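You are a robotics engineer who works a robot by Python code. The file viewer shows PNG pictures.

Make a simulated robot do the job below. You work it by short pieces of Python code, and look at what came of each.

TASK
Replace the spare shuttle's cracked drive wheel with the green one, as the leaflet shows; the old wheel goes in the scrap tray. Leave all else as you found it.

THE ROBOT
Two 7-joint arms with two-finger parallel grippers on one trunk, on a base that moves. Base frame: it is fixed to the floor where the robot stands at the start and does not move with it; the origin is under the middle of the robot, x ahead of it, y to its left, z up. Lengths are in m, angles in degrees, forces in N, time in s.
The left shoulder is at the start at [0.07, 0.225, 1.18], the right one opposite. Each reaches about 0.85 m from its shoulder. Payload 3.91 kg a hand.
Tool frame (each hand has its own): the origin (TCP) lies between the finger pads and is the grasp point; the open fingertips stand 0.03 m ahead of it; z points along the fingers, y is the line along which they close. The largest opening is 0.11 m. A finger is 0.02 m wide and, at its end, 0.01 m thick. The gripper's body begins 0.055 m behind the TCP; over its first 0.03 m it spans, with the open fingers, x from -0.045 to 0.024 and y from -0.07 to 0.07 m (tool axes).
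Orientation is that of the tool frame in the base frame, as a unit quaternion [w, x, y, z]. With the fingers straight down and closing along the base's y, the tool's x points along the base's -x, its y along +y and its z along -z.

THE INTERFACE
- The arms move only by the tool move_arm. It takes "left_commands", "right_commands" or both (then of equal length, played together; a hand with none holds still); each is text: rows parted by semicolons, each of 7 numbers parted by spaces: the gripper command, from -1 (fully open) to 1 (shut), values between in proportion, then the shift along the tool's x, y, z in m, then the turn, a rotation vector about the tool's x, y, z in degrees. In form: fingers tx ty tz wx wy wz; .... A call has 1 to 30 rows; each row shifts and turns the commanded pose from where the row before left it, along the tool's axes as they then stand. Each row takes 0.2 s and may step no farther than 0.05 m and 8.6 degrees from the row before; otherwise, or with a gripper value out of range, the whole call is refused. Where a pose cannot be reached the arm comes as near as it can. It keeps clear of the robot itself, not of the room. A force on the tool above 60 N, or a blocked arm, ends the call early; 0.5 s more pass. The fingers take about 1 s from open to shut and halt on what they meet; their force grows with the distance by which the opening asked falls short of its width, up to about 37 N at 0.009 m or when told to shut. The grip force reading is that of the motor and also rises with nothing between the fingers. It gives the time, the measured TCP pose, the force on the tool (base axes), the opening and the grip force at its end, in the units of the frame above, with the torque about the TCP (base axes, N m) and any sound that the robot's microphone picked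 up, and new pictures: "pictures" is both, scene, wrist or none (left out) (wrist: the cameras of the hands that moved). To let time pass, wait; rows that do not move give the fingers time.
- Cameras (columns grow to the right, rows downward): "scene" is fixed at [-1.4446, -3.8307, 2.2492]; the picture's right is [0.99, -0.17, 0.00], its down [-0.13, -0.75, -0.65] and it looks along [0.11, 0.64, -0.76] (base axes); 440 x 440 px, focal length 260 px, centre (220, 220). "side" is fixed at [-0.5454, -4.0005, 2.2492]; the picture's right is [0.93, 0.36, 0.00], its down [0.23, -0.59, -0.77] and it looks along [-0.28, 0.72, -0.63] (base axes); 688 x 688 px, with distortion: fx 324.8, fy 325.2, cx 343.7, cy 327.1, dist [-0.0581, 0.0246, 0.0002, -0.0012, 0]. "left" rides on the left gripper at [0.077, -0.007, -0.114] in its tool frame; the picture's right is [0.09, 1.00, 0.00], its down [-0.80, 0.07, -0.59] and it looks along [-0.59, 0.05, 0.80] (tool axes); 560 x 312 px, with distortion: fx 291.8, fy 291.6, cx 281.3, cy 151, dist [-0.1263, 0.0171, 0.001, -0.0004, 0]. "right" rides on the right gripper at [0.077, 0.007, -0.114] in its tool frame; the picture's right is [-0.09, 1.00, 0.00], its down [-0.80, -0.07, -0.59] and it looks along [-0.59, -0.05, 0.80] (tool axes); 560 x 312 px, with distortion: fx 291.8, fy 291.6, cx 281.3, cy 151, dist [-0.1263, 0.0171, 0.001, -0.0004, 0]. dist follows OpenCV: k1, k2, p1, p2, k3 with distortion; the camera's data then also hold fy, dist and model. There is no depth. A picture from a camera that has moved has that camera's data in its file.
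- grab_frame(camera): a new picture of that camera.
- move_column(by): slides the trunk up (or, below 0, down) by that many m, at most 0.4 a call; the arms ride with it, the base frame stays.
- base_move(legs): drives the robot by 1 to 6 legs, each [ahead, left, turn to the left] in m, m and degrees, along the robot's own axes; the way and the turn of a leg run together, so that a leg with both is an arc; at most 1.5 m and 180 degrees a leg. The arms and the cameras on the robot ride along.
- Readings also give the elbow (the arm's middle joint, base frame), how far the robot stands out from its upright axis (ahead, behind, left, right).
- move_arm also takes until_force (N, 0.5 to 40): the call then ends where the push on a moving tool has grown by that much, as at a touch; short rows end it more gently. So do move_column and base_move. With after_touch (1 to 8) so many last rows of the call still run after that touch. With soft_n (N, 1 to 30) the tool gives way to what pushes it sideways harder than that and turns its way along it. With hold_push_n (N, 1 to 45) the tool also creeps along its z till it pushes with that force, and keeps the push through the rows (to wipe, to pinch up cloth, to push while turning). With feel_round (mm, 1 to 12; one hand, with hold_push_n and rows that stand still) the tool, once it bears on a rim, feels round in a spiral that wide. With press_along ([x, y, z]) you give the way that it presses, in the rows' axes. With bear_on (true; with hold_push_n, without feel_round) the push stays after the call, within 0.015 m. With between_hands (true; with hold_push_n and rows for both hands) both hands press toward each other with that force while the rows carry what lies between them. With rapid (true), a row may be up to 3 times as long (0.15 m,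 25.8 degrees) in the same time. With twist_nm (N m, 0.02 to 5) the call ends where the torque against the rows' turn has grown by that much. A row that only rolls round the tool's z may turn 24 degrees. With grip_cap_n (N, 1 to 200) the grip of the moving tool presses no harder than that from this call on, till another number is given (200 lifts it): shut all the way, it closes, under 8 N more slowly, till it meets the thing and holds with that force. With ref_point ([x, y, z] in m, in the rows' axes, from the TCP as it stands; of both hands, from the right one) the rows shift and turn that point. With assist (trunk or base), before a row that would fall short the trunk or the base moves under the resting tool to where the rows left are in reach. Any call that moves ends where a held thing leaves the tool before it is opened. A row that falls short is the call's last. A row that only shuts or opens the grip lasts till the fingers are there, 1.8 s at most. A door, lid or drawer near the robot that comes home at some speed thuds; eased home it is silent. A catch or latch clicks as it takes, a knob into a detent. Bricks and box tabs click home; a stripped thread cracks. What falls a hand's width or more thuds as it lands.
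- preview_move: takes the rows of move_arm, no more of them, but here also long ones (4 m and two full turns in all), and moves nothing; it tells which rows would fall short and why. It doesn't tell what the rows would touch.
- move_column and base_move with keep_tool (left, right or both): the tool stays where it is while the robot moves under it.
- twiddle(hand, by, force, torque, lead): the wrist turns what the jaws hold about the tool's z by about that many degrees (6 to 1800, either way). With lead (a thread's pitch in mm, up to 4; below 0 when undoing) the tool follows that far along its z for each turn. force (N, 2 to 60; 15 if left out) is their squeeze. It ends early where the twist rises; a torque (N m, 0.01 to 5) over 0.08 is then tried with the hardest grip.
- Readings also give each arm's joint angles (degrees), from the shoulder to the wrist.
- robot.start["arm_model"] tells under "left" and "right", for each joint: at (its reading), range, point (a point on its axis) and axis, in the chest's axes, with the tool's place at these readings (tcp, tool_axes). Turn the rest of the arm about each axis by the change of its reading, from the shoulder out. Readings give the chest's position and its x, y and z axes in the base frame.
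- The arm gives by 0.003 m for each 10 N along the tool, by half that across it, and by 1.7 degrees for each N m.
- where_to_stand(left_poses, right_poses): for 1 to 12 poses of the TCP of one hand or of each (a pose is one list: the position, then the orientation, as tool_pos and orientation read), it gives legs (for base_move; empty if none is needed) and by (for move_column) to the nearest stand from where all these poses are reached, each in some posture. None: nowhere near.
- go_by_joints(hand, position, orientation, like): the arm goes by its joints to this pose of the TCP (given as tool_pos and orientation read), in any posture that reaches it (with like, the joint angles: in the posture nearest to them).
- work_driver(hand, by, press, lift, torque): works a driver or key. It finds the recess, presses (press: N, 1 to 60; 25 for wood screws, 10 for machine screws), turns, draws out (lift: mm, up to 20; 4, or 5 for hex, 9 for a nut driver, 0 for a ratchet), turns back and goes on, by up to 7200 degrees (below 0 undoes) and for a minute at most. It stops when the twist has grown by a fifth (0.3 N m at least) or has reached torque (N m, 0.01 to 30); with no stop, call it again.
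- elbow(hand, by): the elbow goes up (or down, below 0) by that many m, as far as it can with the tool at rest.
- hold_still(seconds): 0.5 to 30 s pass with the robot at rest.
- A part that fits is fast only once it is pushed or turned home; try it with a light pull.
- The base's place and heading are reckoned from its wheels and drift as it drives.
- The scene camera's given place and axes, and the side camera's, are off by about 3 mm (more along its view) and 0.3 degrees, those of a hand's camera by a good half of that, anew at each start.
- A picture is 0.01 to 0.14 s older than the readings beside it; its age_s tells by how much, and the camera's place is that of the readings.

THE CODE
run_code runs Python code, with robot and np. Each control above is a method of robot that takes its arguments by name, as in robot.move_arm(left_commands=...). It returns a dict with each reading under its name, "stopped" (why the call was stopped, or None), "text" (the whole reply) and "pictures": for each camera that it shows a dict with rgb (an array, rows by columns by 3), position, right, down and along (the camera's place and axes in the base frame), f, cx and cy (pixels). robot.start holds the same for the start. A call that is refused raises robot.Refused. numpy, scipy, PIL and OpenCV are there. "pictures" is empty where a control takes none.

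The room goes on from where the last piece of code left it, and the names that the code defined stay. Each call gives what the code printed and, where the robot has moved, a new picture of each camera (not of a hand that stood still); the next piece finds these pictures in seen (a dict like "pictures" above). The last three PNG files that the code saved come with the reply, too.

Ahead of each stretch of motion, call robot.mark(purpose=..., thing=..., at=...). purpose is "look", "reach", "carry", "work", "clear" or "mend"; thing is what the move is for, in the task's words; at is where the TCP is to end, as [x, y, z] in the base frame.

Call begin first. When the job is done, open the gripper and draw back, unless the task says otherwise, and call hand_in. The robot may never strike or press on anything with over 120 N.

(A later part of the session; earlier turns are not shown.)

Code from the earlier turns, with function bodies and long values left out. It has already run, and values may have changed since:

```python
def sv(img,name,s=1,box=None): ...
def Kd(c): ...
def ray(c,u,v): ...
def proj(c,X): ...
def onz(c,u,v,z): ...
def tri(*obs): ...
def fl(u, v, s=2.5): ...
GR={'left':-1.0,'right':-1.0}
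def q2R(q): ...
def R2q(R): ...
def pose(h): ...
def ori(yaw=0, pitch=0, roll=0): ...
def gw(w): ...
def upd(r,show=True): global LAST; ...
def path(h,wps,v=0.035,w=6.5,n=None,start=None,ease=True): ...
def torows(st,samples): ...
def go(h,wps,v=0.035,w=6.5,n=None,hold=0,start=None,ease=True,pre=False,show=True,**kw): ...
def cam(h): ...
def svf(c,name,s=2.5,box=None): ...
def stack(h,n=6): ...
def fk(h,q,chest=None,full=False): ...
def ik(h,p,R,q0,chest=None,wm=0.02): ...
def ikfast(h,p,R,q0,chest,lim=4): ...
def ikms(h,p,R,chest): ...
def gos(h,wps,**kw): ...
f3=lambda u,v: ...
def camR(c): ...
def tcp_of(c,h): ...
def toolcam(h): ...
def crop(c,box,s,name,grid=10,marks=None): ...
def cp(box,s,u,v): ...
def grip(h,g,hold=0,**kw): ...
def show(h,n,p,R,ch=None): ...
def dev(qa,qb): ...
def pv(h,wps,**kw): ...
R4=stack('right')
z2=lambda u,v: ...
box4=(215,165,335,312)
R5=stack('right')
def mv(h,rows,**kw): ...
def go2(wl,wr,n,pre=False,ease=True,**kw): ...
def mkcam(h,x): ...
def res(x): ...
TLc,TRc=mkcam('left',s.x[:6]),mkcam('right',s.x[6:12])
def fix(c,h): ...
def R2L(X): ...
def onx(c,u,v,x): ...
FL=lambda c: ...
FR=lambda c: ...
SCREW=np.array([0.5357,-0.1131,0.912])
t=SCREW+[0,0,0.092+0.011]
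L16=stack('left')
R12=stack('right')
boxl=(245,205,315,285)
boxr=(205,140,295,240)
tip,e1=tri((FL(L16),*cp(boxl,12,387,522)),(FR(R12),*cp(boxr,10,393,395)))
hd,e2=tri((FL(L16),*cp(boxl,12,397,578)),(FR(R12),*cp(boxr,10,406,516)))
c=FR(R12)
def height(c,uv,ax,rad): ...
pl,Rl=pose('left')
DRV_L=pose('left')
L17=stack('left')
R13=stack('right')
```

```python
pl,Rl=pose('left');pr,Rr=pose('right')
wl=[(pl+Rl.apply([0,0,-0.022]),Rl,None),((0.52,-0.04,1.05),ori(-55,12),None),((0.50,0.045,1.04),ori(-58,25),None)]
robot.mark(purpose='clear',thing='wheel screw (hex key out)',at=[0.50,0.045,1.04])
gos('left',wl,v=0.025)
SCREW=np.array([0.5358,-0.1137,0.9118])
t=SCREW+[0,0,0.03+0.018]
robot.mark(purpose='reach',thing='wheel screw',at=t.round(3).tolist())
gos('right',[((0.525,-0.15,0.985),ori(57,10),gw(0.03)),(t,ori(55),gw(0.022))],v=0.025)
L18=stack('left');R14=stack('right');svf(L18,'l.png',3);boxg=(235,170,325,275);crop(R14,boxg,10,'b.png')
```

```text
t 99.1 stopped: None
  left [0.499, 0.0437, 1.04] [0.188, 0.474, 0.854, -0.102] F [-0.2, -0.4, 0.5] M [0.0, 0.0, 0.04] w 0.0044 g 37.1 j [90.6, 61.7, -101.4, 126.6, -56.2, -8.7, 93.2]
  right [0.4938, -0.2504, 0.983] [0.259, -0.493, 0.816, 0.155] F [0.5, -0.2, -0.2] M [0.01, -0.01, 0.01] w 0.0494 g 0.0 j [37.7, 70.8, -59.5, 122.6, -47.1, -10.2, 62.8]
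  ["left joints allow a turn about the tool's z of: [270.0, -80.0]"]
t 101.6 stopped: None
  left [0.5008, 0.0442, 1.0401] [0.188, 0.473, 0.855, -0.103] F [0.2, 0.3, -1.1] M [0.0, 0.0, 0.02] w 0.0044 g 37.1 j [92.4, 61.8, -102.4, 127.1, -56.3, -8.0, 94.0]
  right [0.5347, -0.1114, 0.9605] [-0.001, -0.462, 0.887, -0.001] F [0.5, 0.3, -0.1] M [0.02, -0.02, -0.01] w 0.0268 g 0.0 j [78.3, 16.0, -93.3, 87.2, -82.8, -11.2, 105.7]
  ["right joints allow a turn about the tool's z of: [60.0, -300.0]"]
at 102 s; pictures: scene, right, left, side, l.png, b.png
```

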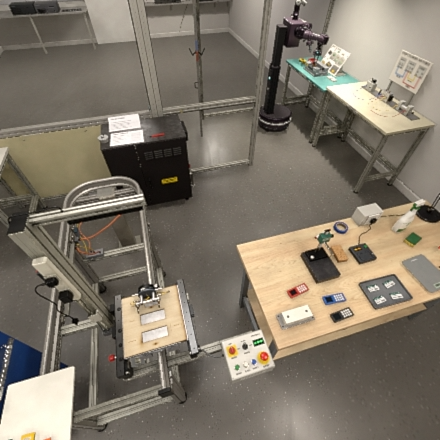

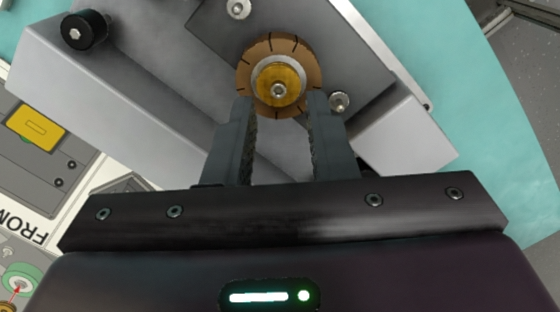

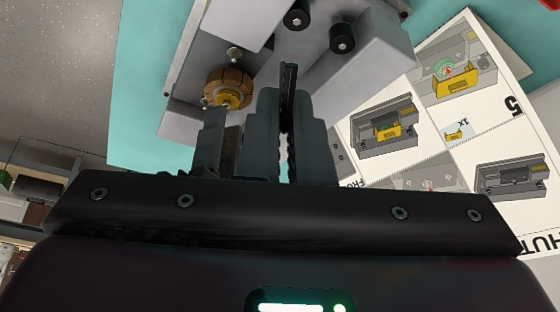

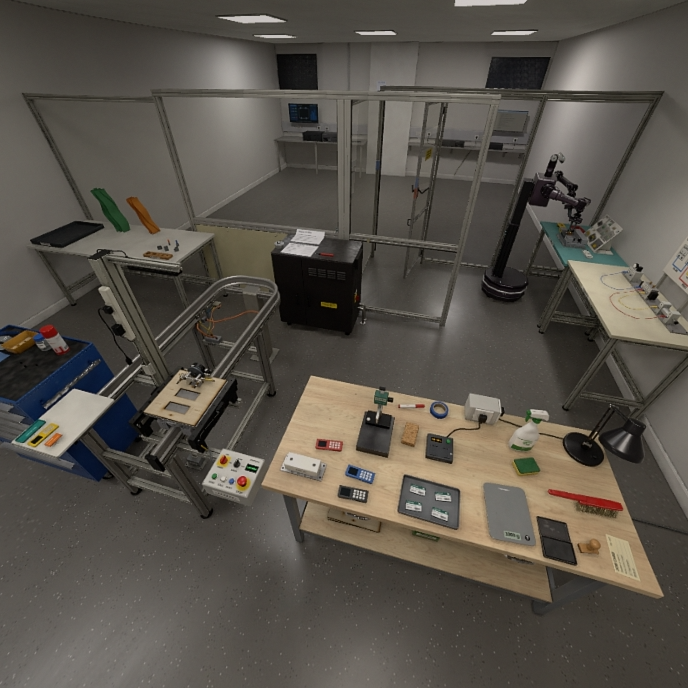

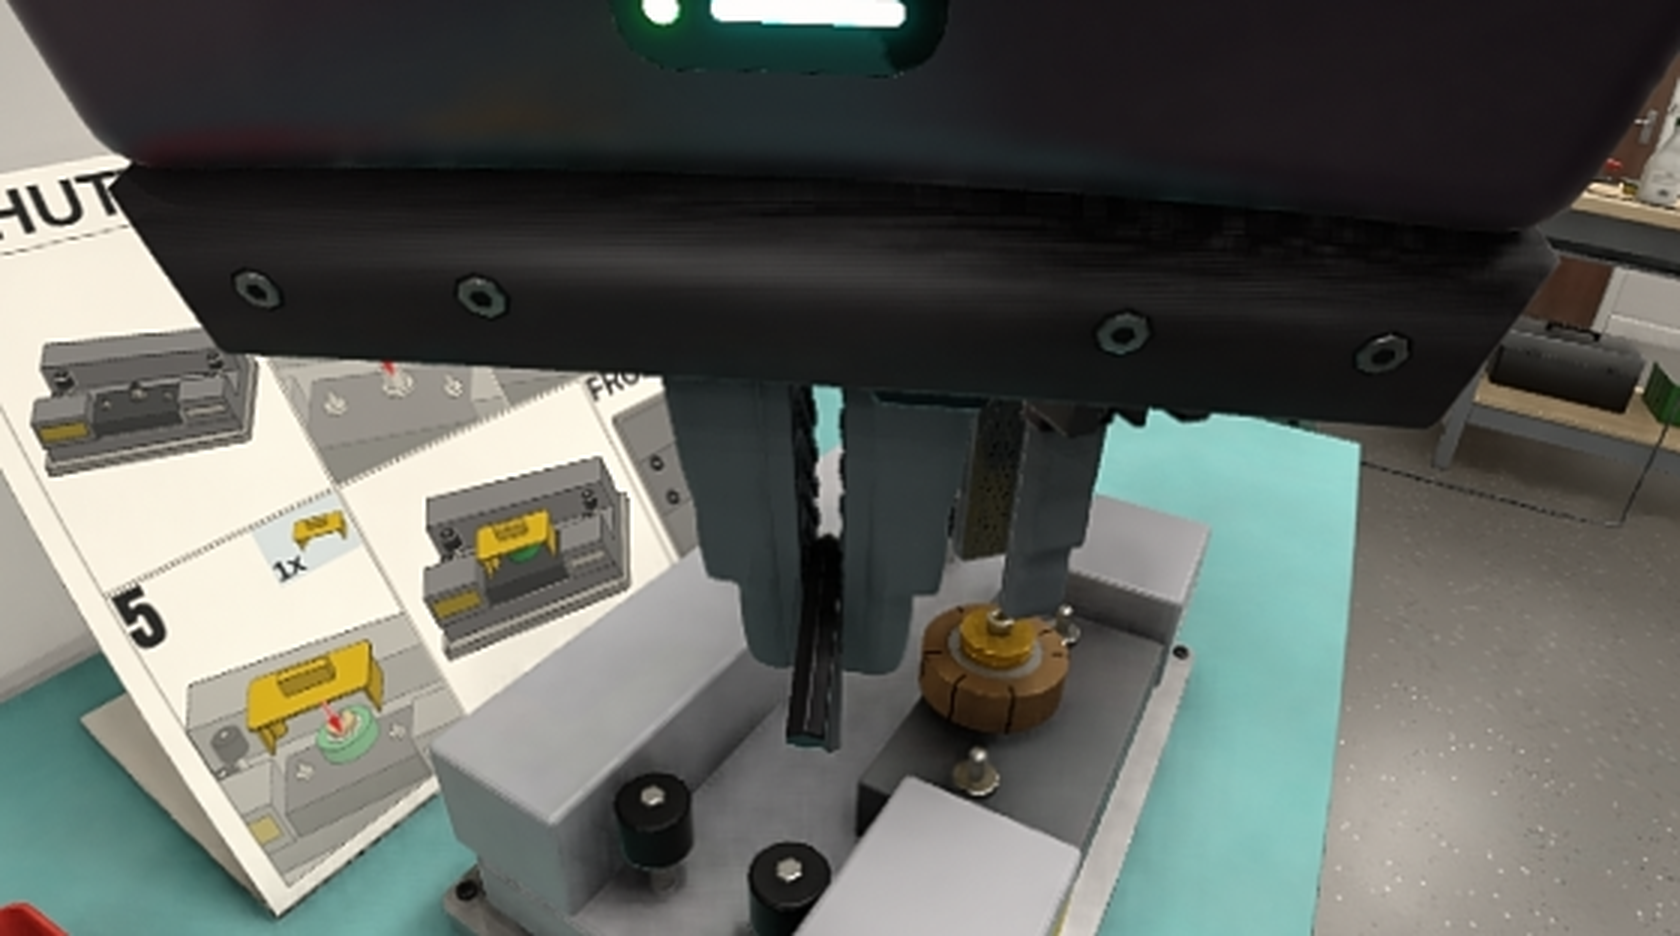

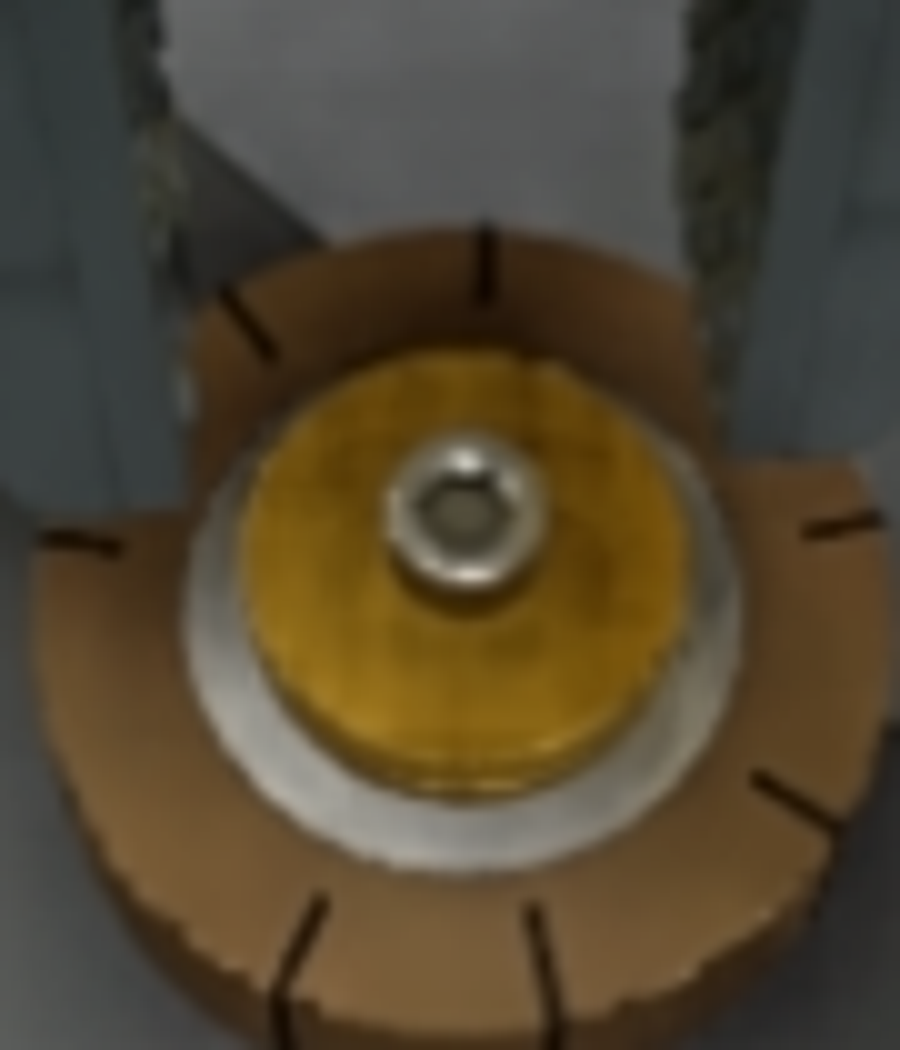

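```python
print(tri((FR(R14),*cp(boxg,10,466,512)),(FR(R12),*cp(boxr,10,406,516))),tcp_of(R14,'right')[0])
pr,Rr=pose('right');prm=(pr+tcp_of(R14,'right')[0])/2
zz=prm[2]-0.9118;d=onz(TRc,*cp(boxg,10,466,512),zz);print(zz,d)
print('washer dia',np.linalg.norm(onz(TRc,*cp(boxg,10,240,560),zz+0.0065)-onz(TRc,*cp(boxg,10,692,545),zz+0.0065)))
t1=pr+Rr.apply([d[0],d[1],0])+[0,0,-0.012];t2=t1+[0,0,-0.016]
st,sm=path('right',[(t1,ori(55),gw(0.016))],n=3,ease=False)
sm+= [(t1+(t2-t1)*k/8,ori(55),gw(0.016)) for k in range(1,9)]
rows=torows(st,sm)
rows=[('%.4f '%gw(0.016))+' '.join(r.split()[1:]) for r in rows]
robot.mark(purpose='reach',thing='wheel screw',at=[round(t1[0],3),round(t1[1],3),0.937])
r=upd(robot.move_arm(right_commands=';'.join(rows),until_force=3,pictures='wrist'));GR['right']=gw(0.016)
L19=stack('left');R15=stack('right');boxs=(290,165,370,250);crop(L19,boxs,10,'a.png');crop(R15,(235,160,325,265),10,'b.png')
```

```text
(array([ 0.5358, -0.115 ,  0.9121]), [0.0003, 0.0003]) [ 0.5359 -0.1119  0.9613]
0.04909304682493176 [ 0.0027 -0.0014  0.0491]
washer dia 0.02834265894976491
t 104.3 stopped: stopped in row 11 (right hand): the force on the tool changed by as much as was asked; the commanded pose now lies on the row's line, as far along as the tool got
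  left [0.5009, 0.0443, 1.0398] [0.188, 0.473, 0.855, -0.103] F [1.0, 0.4, -0.9] M [-0.01, 0.01, -0.04] w 0.0044 g 37.2 j [92.2, 61.7, -102.6, 127.0, -56.0, -8.2, 93.8]
  right [0.5353, -0.1155, 0.9363] [-0.002, -0.462, 0.887, -0.001] F [0.6, 0.3, -0.1] M [-0.01, 0.0, 0.0] w 0.0167 g 0.1 j [83.0, 14.8, -104.6, 86.9, -73.3, -6.1, 106.9]
  ["right joints allow a turn about the tool's z of: [70.0, -300.0]", "stopped in row 11 (right hand): the force on the tool changed by as much as was asked; the commanded pose now lies on the row's line, as far along as the tool got"]
at 104 s; pictures: scene, right, side, a.png, b.png
```

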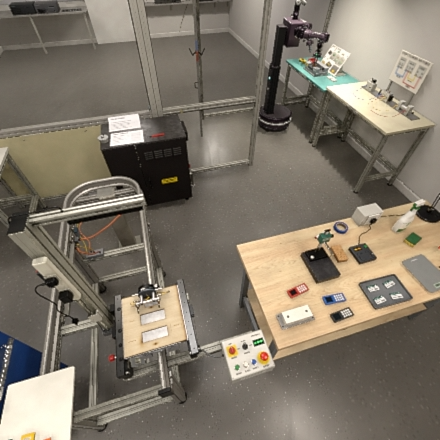

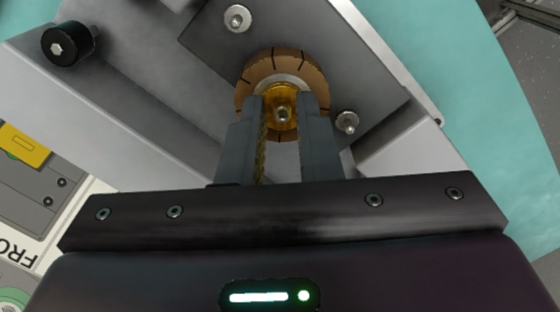

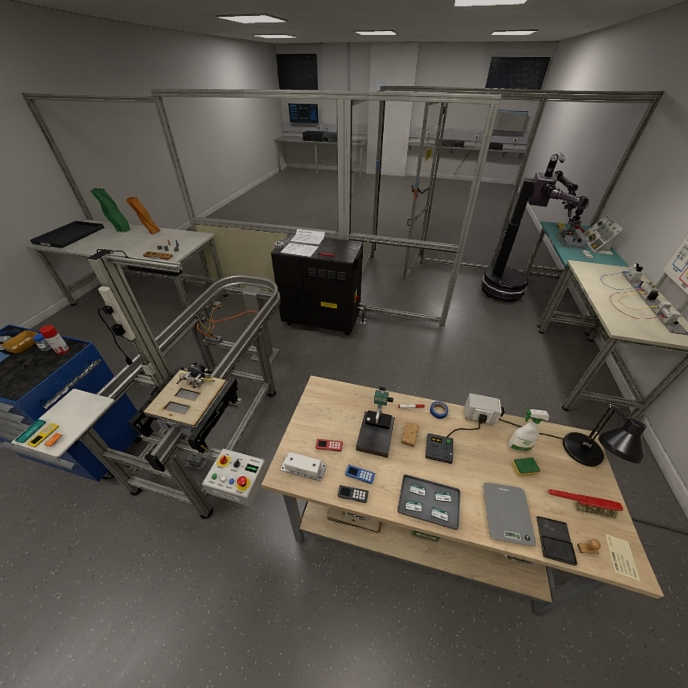

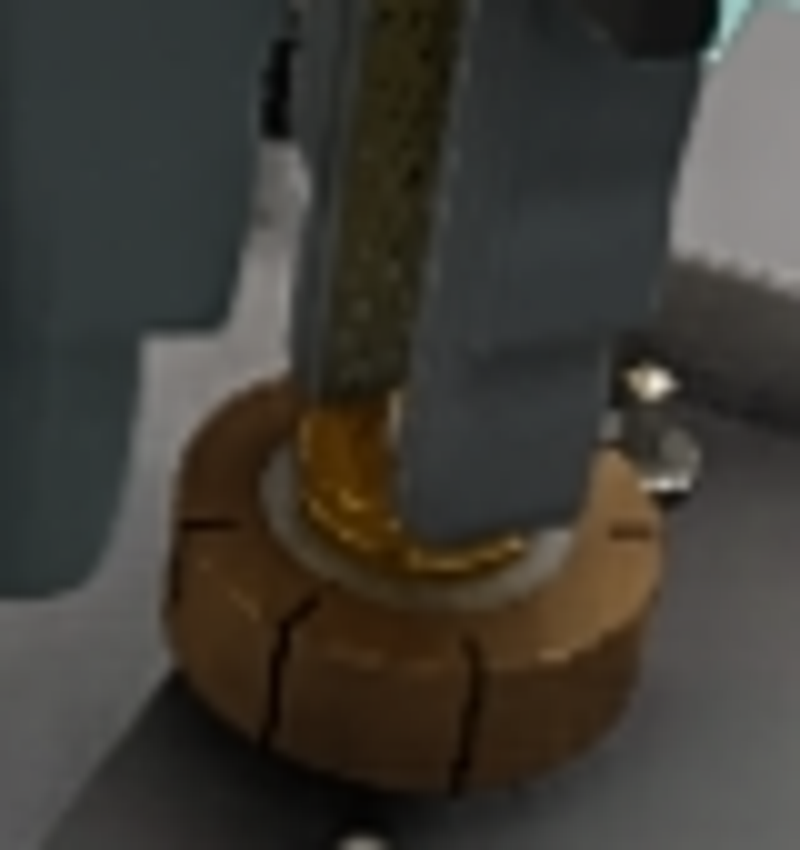

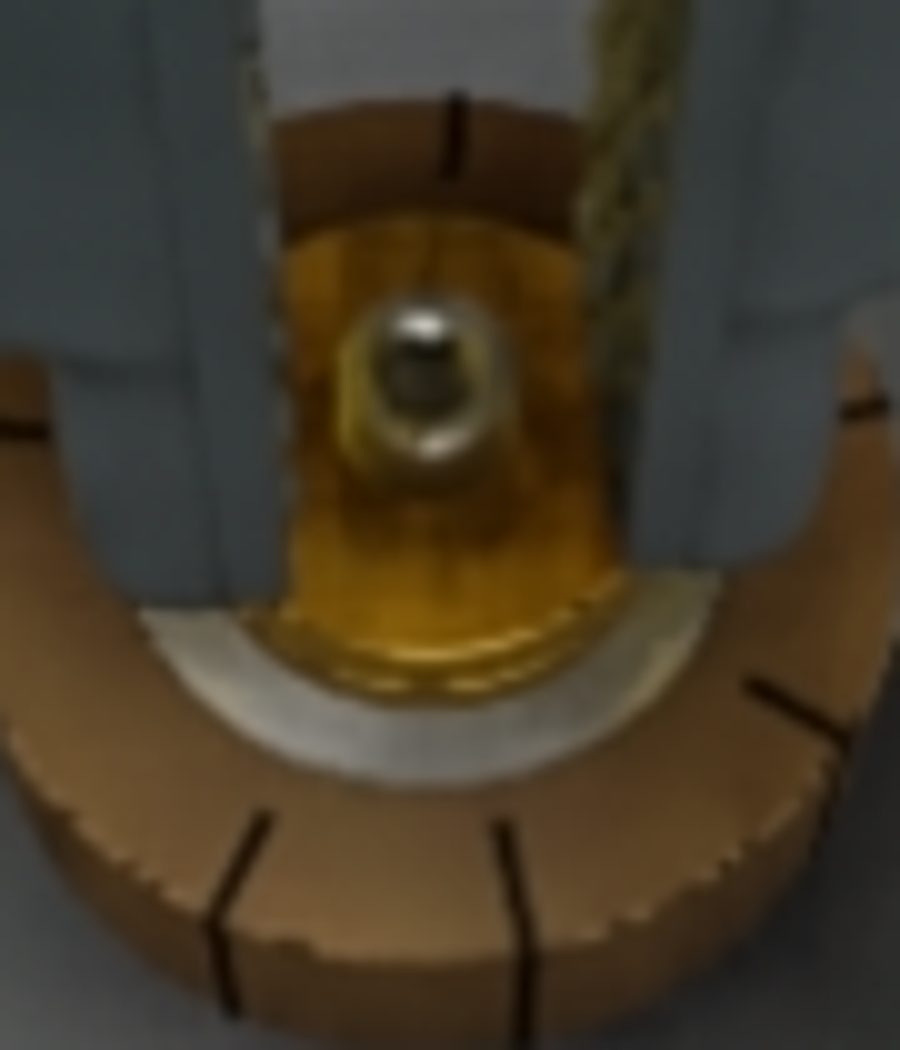

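```python
bx=(235,160,325,265)
def circ(c,pts,z):
    X=np.array([onz(c,*p,z) for p in pts])[:,:2];A=np.c_[2*X,np.ones(len(X))];s=np.linalg.lstsq(A,(X**2).sum(1),rcond=None)[0];r=np.sqrt(s[2]+s[0]**2+s[1]**2)
    return s[:2],2*r,np.abs(np.linalg.norm(X-s[:2],axis=1)-r).max()
for z in(0.024,0.025,0.026):print(z,onz(TRc,*cp(bx,10,425,373),z),'hub',circ(TRc,[cp(bx,10,*p) for p in((143,615),(240,730),(420,787),(600,730),(715,585))],z+0.0138))
print('before hub',circ(TRc,[cp(boxg,10,*p) for p in((183,620),(250,775),(460,875),(670,780),(745,600),(690,440))],zz+0.0138))
print(tcp_of(R15,'right')[0],(R14['position']))
```

```text
0.024 [-0.0001  0.0008  0.024 ] hub (array([0.0005, 0.001 ]), np.float64(0.03496537386780137), np.float64(0.00014319397336430562))
0.025 [-0.0007  0.0008  0.025 ] hub (array([-0.   ,  0.001]), np.float64(0.0351943714670458), np.float64(0.00014413178905163526))
0.026 [-0.0012  0.0007  0.026 ] hub (array([-0.0005,  0.001 ]), np.float64(0.0354233690662902), np.float64(0.00014506960473898226))
before hub (array([ 0.0021, -0.0014]), np.float64(0.03673244387340222), np.float64(0.00039962120765120804))
[ 0.5355 -0.1152  0.9381] [ 0.4859 -0.1708  1.0753]
at 104 s; pictures: none, as the robot has not moved
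```

```python
pr,Rr=pose('right')
robot.mark(purpose='work',thing='wheel screw (spin out by hand)',at=(pr+[0,0,0.006]).round(3).tolist())
mv('right',[(gw(0.016),-0.0004,0.0008,0.0)],pictures='none')
r=upd(robot.twiddle(hand='right',by=-720,force=15,lead=-0.8))
L20=stack('left');R16=stack('right');crop(L20,boxs,10,'a.png');crop(R16,bx,10,'b.png')
```

```text
t 105.3 stopped: None
  left [0.5008, 0.0443, 1.0401] [0.188, 0.473, 0.855, -0.103] F [-0.1, -1.3, 0.2] M [-0.02, -0.01, 0.01] w 0.0044 g 37.4 j [92.2, 61.8, -102.6, 127.0, -56.0, -8.2, 93.8]
  right [0.5348, -0.1154, 0.9368] [-0.001, -0.462, 0.887, -0.001] F [-0.2, 0.3, 0.3] M [-0.01, 0.0, 0.01] w 0.0167 g 0.1 j [83.0, 15.0, -104.6, 87.1, -73.4, -6.2, 106.9]
  ["right joints allow a turn about the tool's z of: [70.0, -300.0]"]
t 151.8 stopped: None
  left [0.5008, 0.0443, 1.04] [0.188, 0.473, 0.855, -0.103] F [0.3, -0.7, 1.0] M [-0.04, -0.02, -0.02] w 0.0044 g 37.0 j [92.4, 61.8, -102.5, 127.1, -56.2, -8.1, 94.0]
  right [0.5353, -0.1148, 0.938] [-0.001, 0.884, 0.467, -0.001] F [0.1, 0.2, -0.1] M [0.03, -0.01, 0.0] w 0.0159 g 0.0 j [90.4, 12.9, -113.9, 89.2, -66.0, 0.7, -69.3]
  ['fingers rolled: -720.0', 'strokes: 5']
at 152 s; pictures: scene, right, side, a.png, b.png
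```

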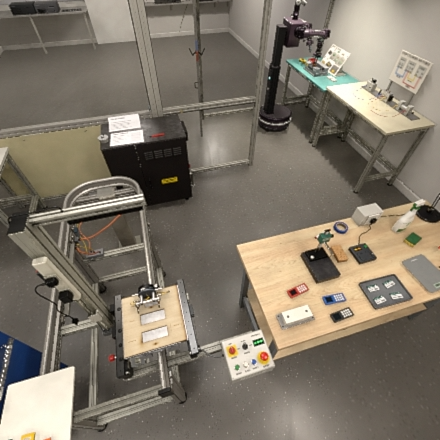

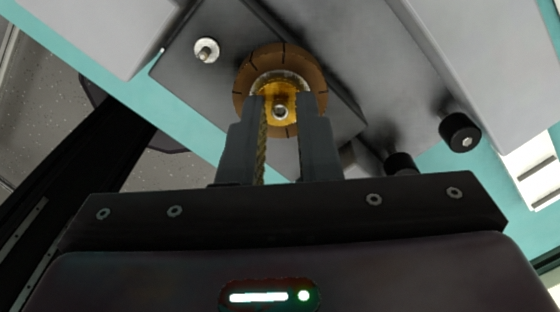

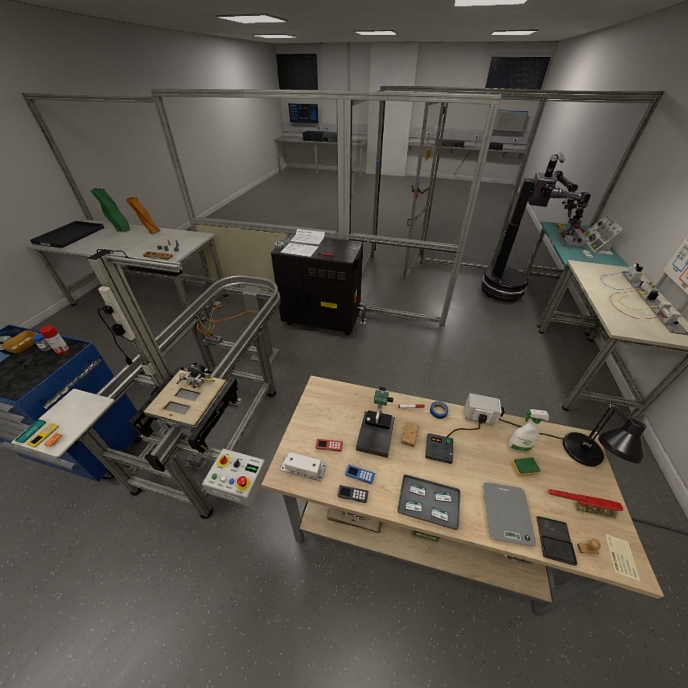

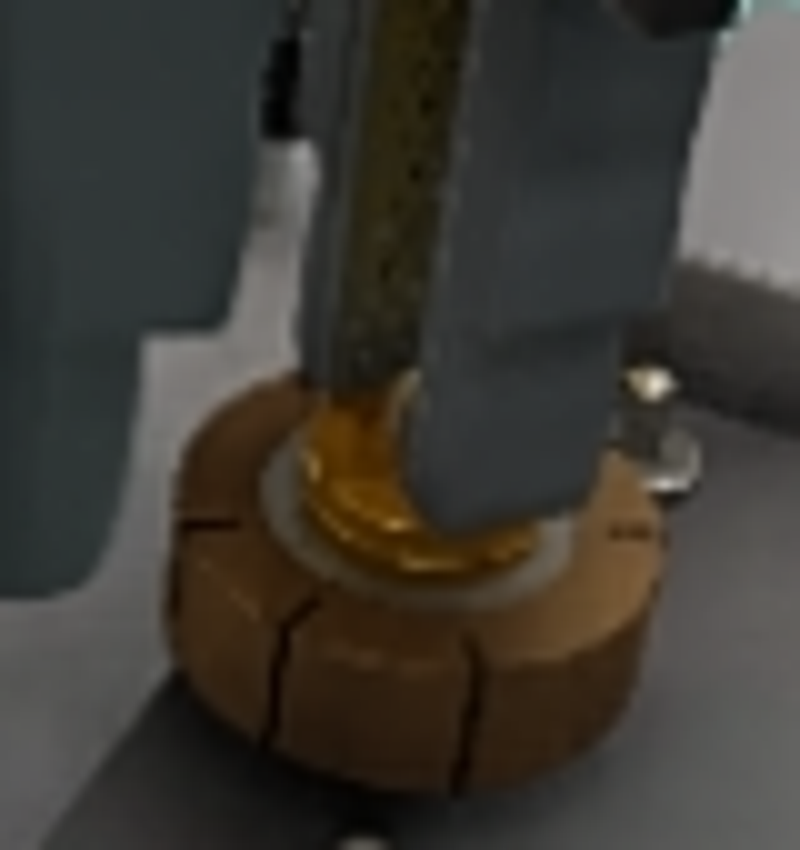

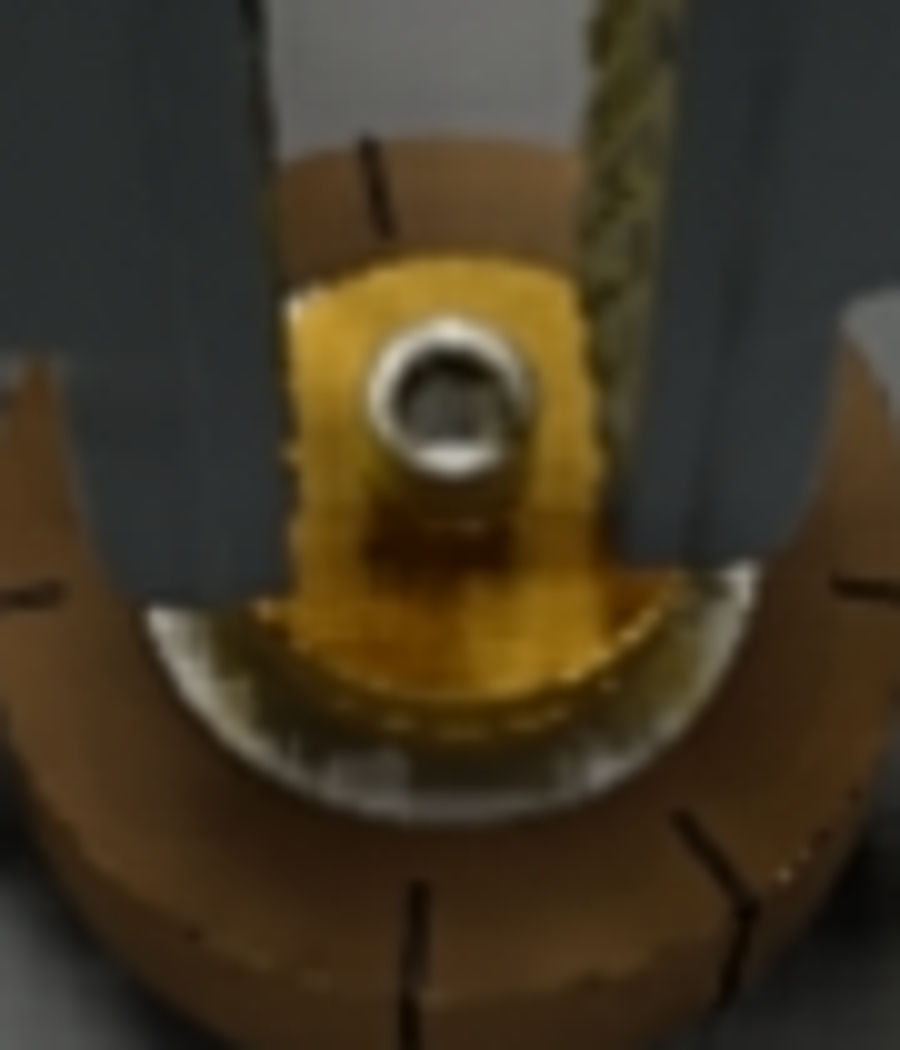

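```python
r=upd(robot.twiddle(hand='right',by=-1800,force=15,lead=-0.8))
L21=stack('left');R17=stack('right');crop(L21,boxs,10,'a.png');crop(R17,bx,10,'b.png')
```

```text
t 192.9 stopped: it has come off its thread and is still held
  left [0.5008, 0.0443, 1.04] [0.188, 0.473, 0.855, -0.103] F [-0.2, 0.2, -1.6] M [0.01, 0.01, 0.0] w 0.0044 g 36.6 j [92.4, 61.8, -102.5, 127.1, -56.2, -8.1, 94.0]
  right [0.5366, -0.1136, 0.9438] [-0.007, 0.205, 0.979, -0.003] F [-0.3, 0.4, 0.4] M [-0.01, 0.01, -0.01] w 0.0087 g 23.5 j [94.2, 11.1, -117.8, 89.7, -63.2, 4.8, -167.9]
  ['fingers rolled: -640.0', 'strokes: 5', 'stopped: it has come off its thread and is still held']
at 193 s; pictures: scene, right, side, a.png, b.png
```

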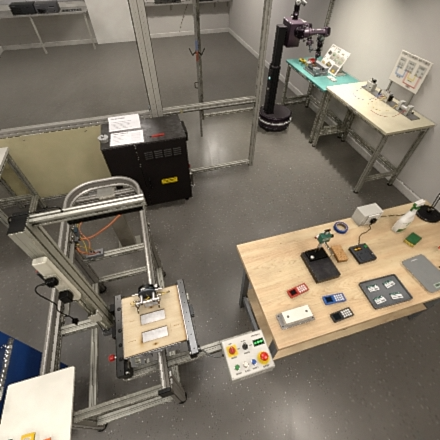

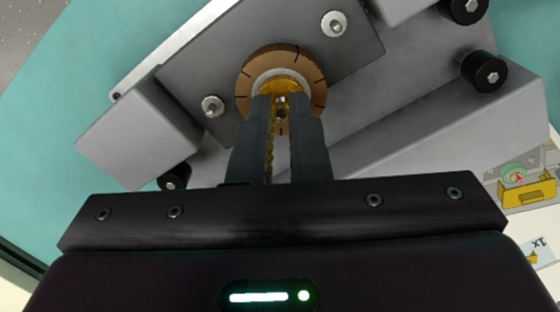

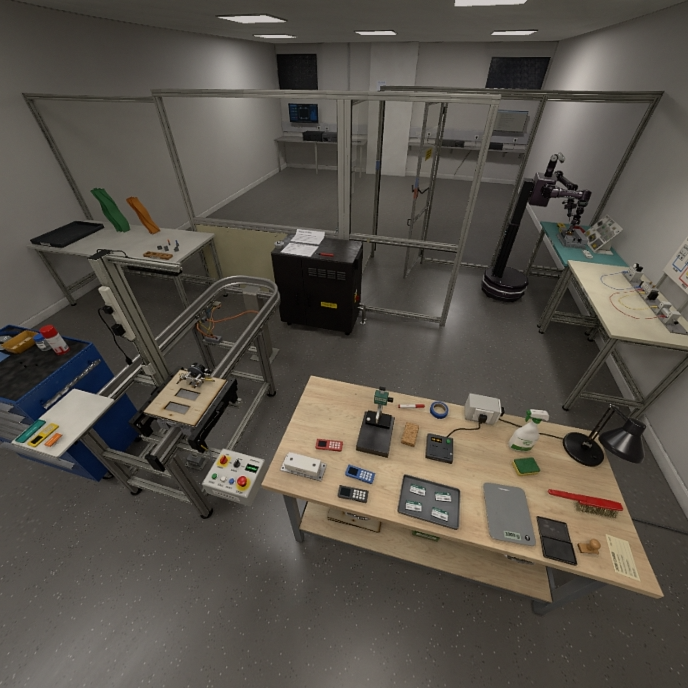

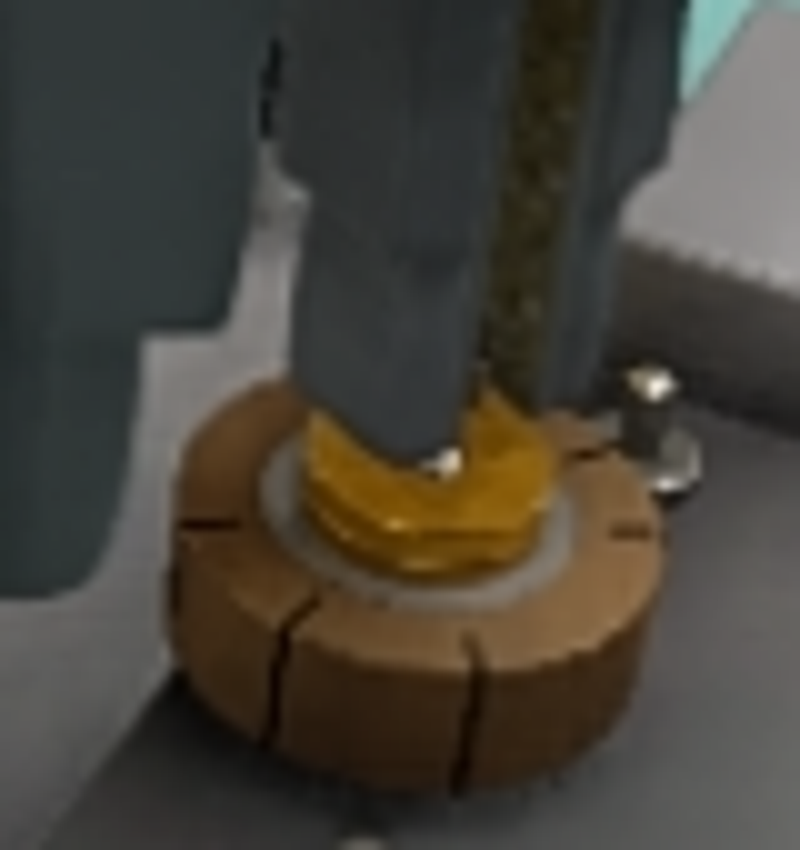

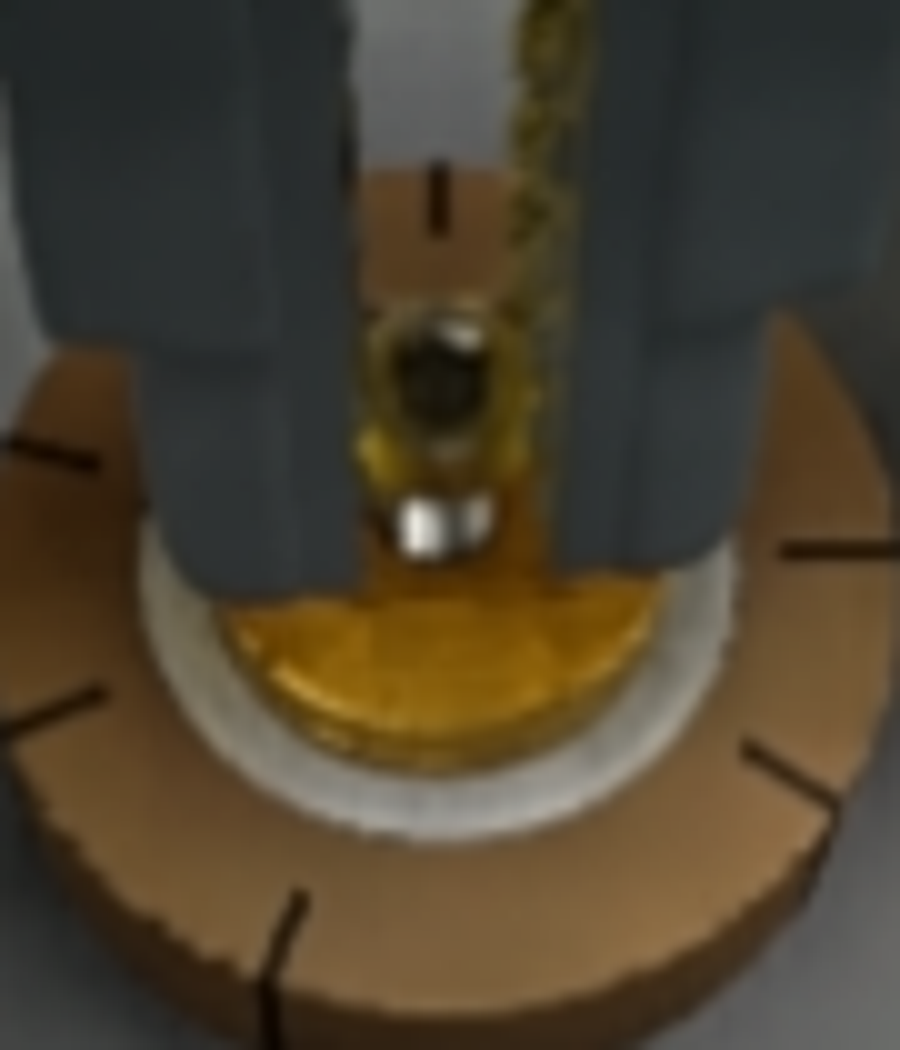

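```python
GR['right']=0.95
pr,Rr=pose('right');UNSCREW=(pr,Rr)
robot.mark(purpose='carry',thing='wheel screw (to the hole in the rack)',at=[0.685,-0.341,0.85])
gos('right',[(pr+[0,0,0.026],Rr,None)],v=0.008)
L22=stack('left');R18=stack('right');boxs2=(290,145,370,240);crop(L22,boxs2,10,'a.png');crop(R18,bx,10,'b.png')
```

```text
t 194.2 stopped: None
  left [0.5008, 0.0443, 1.04] [0.188, 0.473, 0.855, -0.103] F [-0.4, 0.5, -0.2] M [0.01, -0.03, 0.02] w 0.0044 g 37.8 j [92.4, 61.8, -102.5, 127.1, -56.2, -8.1, 94.0]
  right [0.5353, -0.114, 0.9713] [-0.007, 0.205, 0.979, -0.002] F [-0.7, -0.1, 0.0] M [0.02, 0.0, -0.03] w 0.0087 g 23.4 j [97.1, 12.2, -116.0, 92.2, -65.5, 6.6, -166.8]
  ["right joints allow a turn about the tool's z of: [340.0, -20.0]"]
at 194 s; pictures: scene, right, side, a.png, b.png
```

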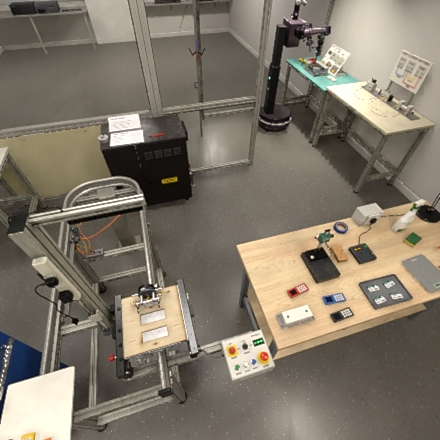

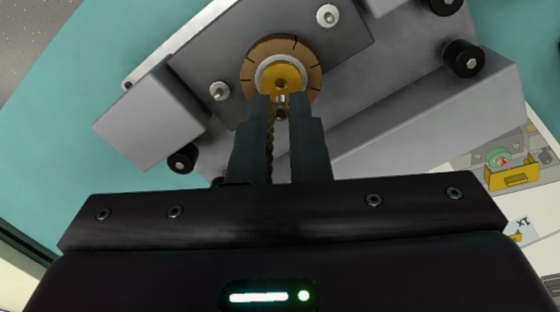

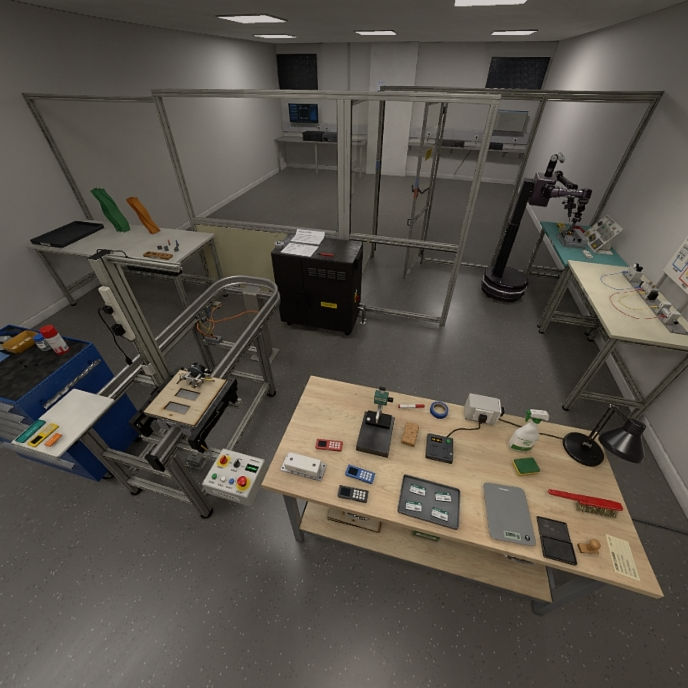

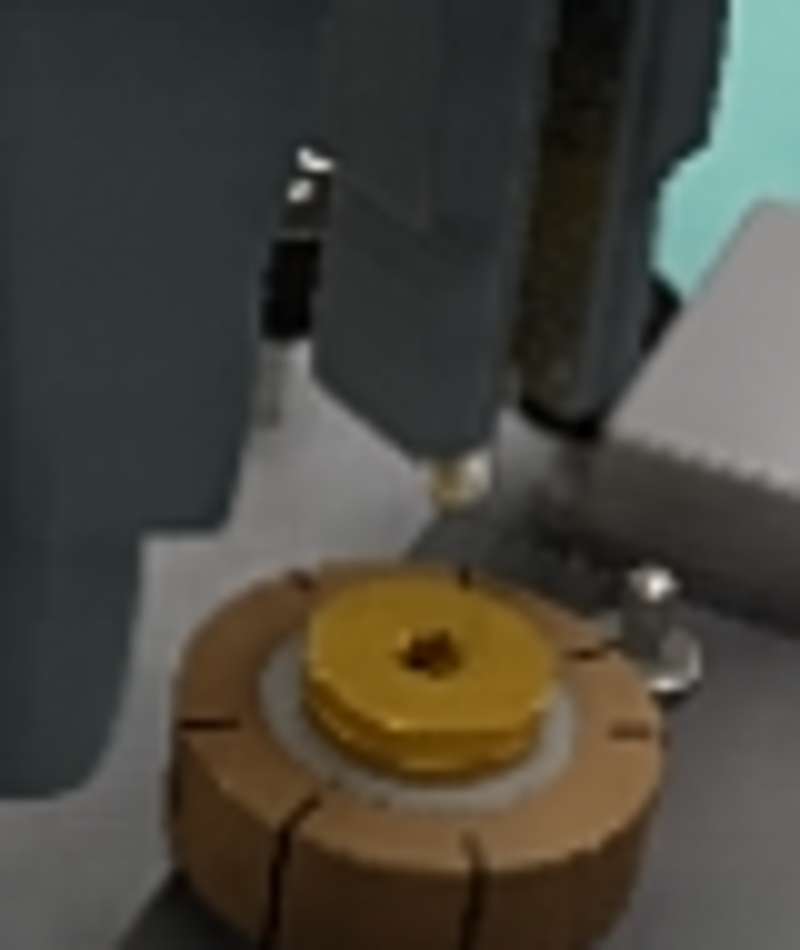

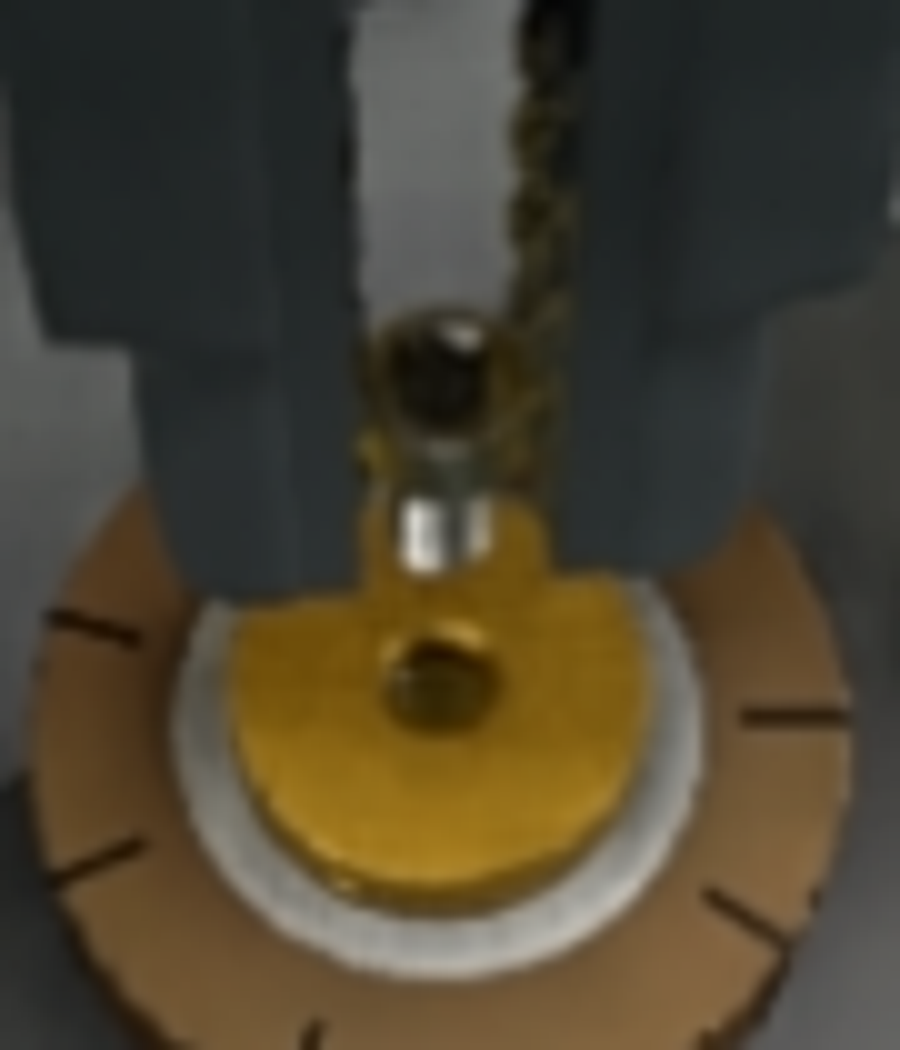

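```python
print('head',onz(TRc,*cp(bx,10,443,380),0.0248),'tip edge',onx(TRc,*cp(bx,10,445,578),0.0023))
tw,e=tri((FL(L22),*cp(boxs2,10,457,490)),(FR(R18),*cp(bx,10,445,540)));ww,e2=tri((FL(L22),*cp(boxs2,10,431,653)),(FR(R18),*cp(bx,10,441,678)));print('tip',tw,e,'washer hole',ww,e2,tcp_of(R18,'right')[0])
print('plate',tri((FR(R4),*cp(box4,9,862,438)),(FR(R5),*f3(853,535))),tri((FR(R4),*cp(box4,9,965,355)),(FR(R5),*f3(862,488))))
HOLE=onz(FR(R4),*f3(591,913),0.8195);print(HOLE,onz(FR(R4),*f3(591,913),0.817))
pr,Rr=pose('right')
t=np.array([HOLE[0],HOLE[1],0.8195+0.041+0.018])
wps=[((0.56,-0.17,0.99),ori(-45),None),((0.66,-0.32,0.965),ori(-120),None),((t[0],t[1],0.92),ori(-145),None),(t,ori(-145),None)]
print(pv('right',wps+[(t-[0,0,0.03],ori(-145),None)],v=0.03))
```

```text
head [-0.0001 -0.0002  0.0248] tip edge [ 0.0023 -0.0001  0.0449]
tip [ 0.5366 -0.1165  0.925 ] [0.0002, 0.0002] washer hole [ 0.5369 -0.1167  0.9021] [0.0001, 0.0001] [ 0.5359 -0.1154  0.9725]
plate (array([ 0.6726, -0.4647,  0.8194]), [0.0001, 0.0001]) (array([ 0.6706, -0.4782,  0.8213]), [0.0001, 0.0001])
[ 0.6821 -0.3418  0.8195] [ 0.6828 -0.3416  0.817 ]
(27, 'every row is in reach')
at 194 s; pictures: scene, side
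```

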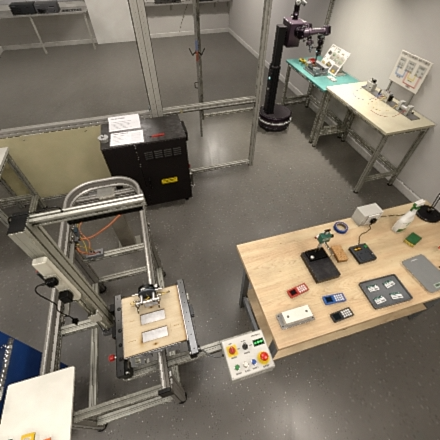

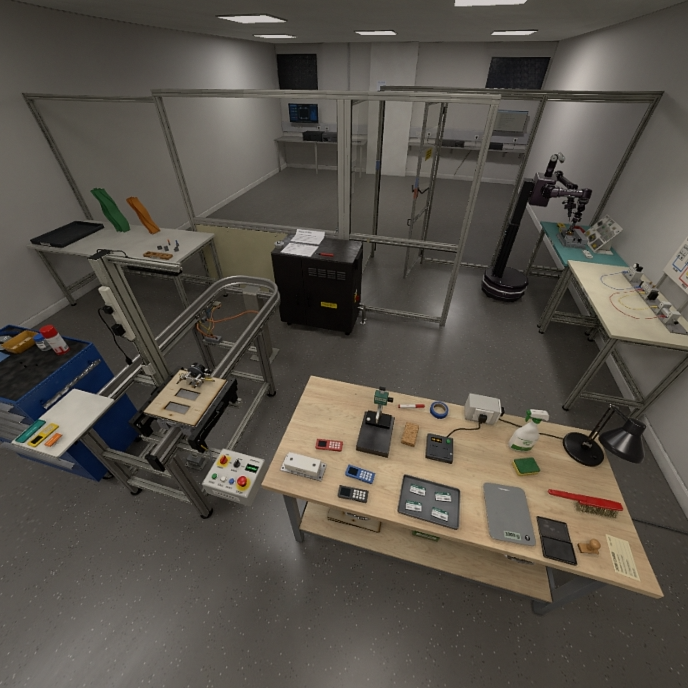

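```python
gos('right',wps,v=0.03)
R19=stack('right');crop(R19,(215,160,345,290),8,'b.png')
```

```text
t 200.6 stopped: None
  left [0.5001, 0.0439, 1.0407] [0.188, 0.473, 0.855, -0.103] F [-0.5, -0.1, -0.2] M [-0.02, -0.01, 0.0] w 0.0044 g 37.1 j [92.4, 61.9, -102.5, 127.2, -56.2, -8.1, 94.0]
  right [0.6839, -0.3404, 0.8803] [0.002, 0.953, 0.303, 0.002] F [0.1, 0.4, -0.8] M [0.0, 0.02, -0.01] w 0.0087 g 22.7 j [78.4, 23.6, -109.0, 47.4, -64.8, 7.2, -98.0]
  ["right joints allow a turn about the tool's z of: [360.0, -100.0]"]
at 201 s; pictures: scene, right, side, b.png
```

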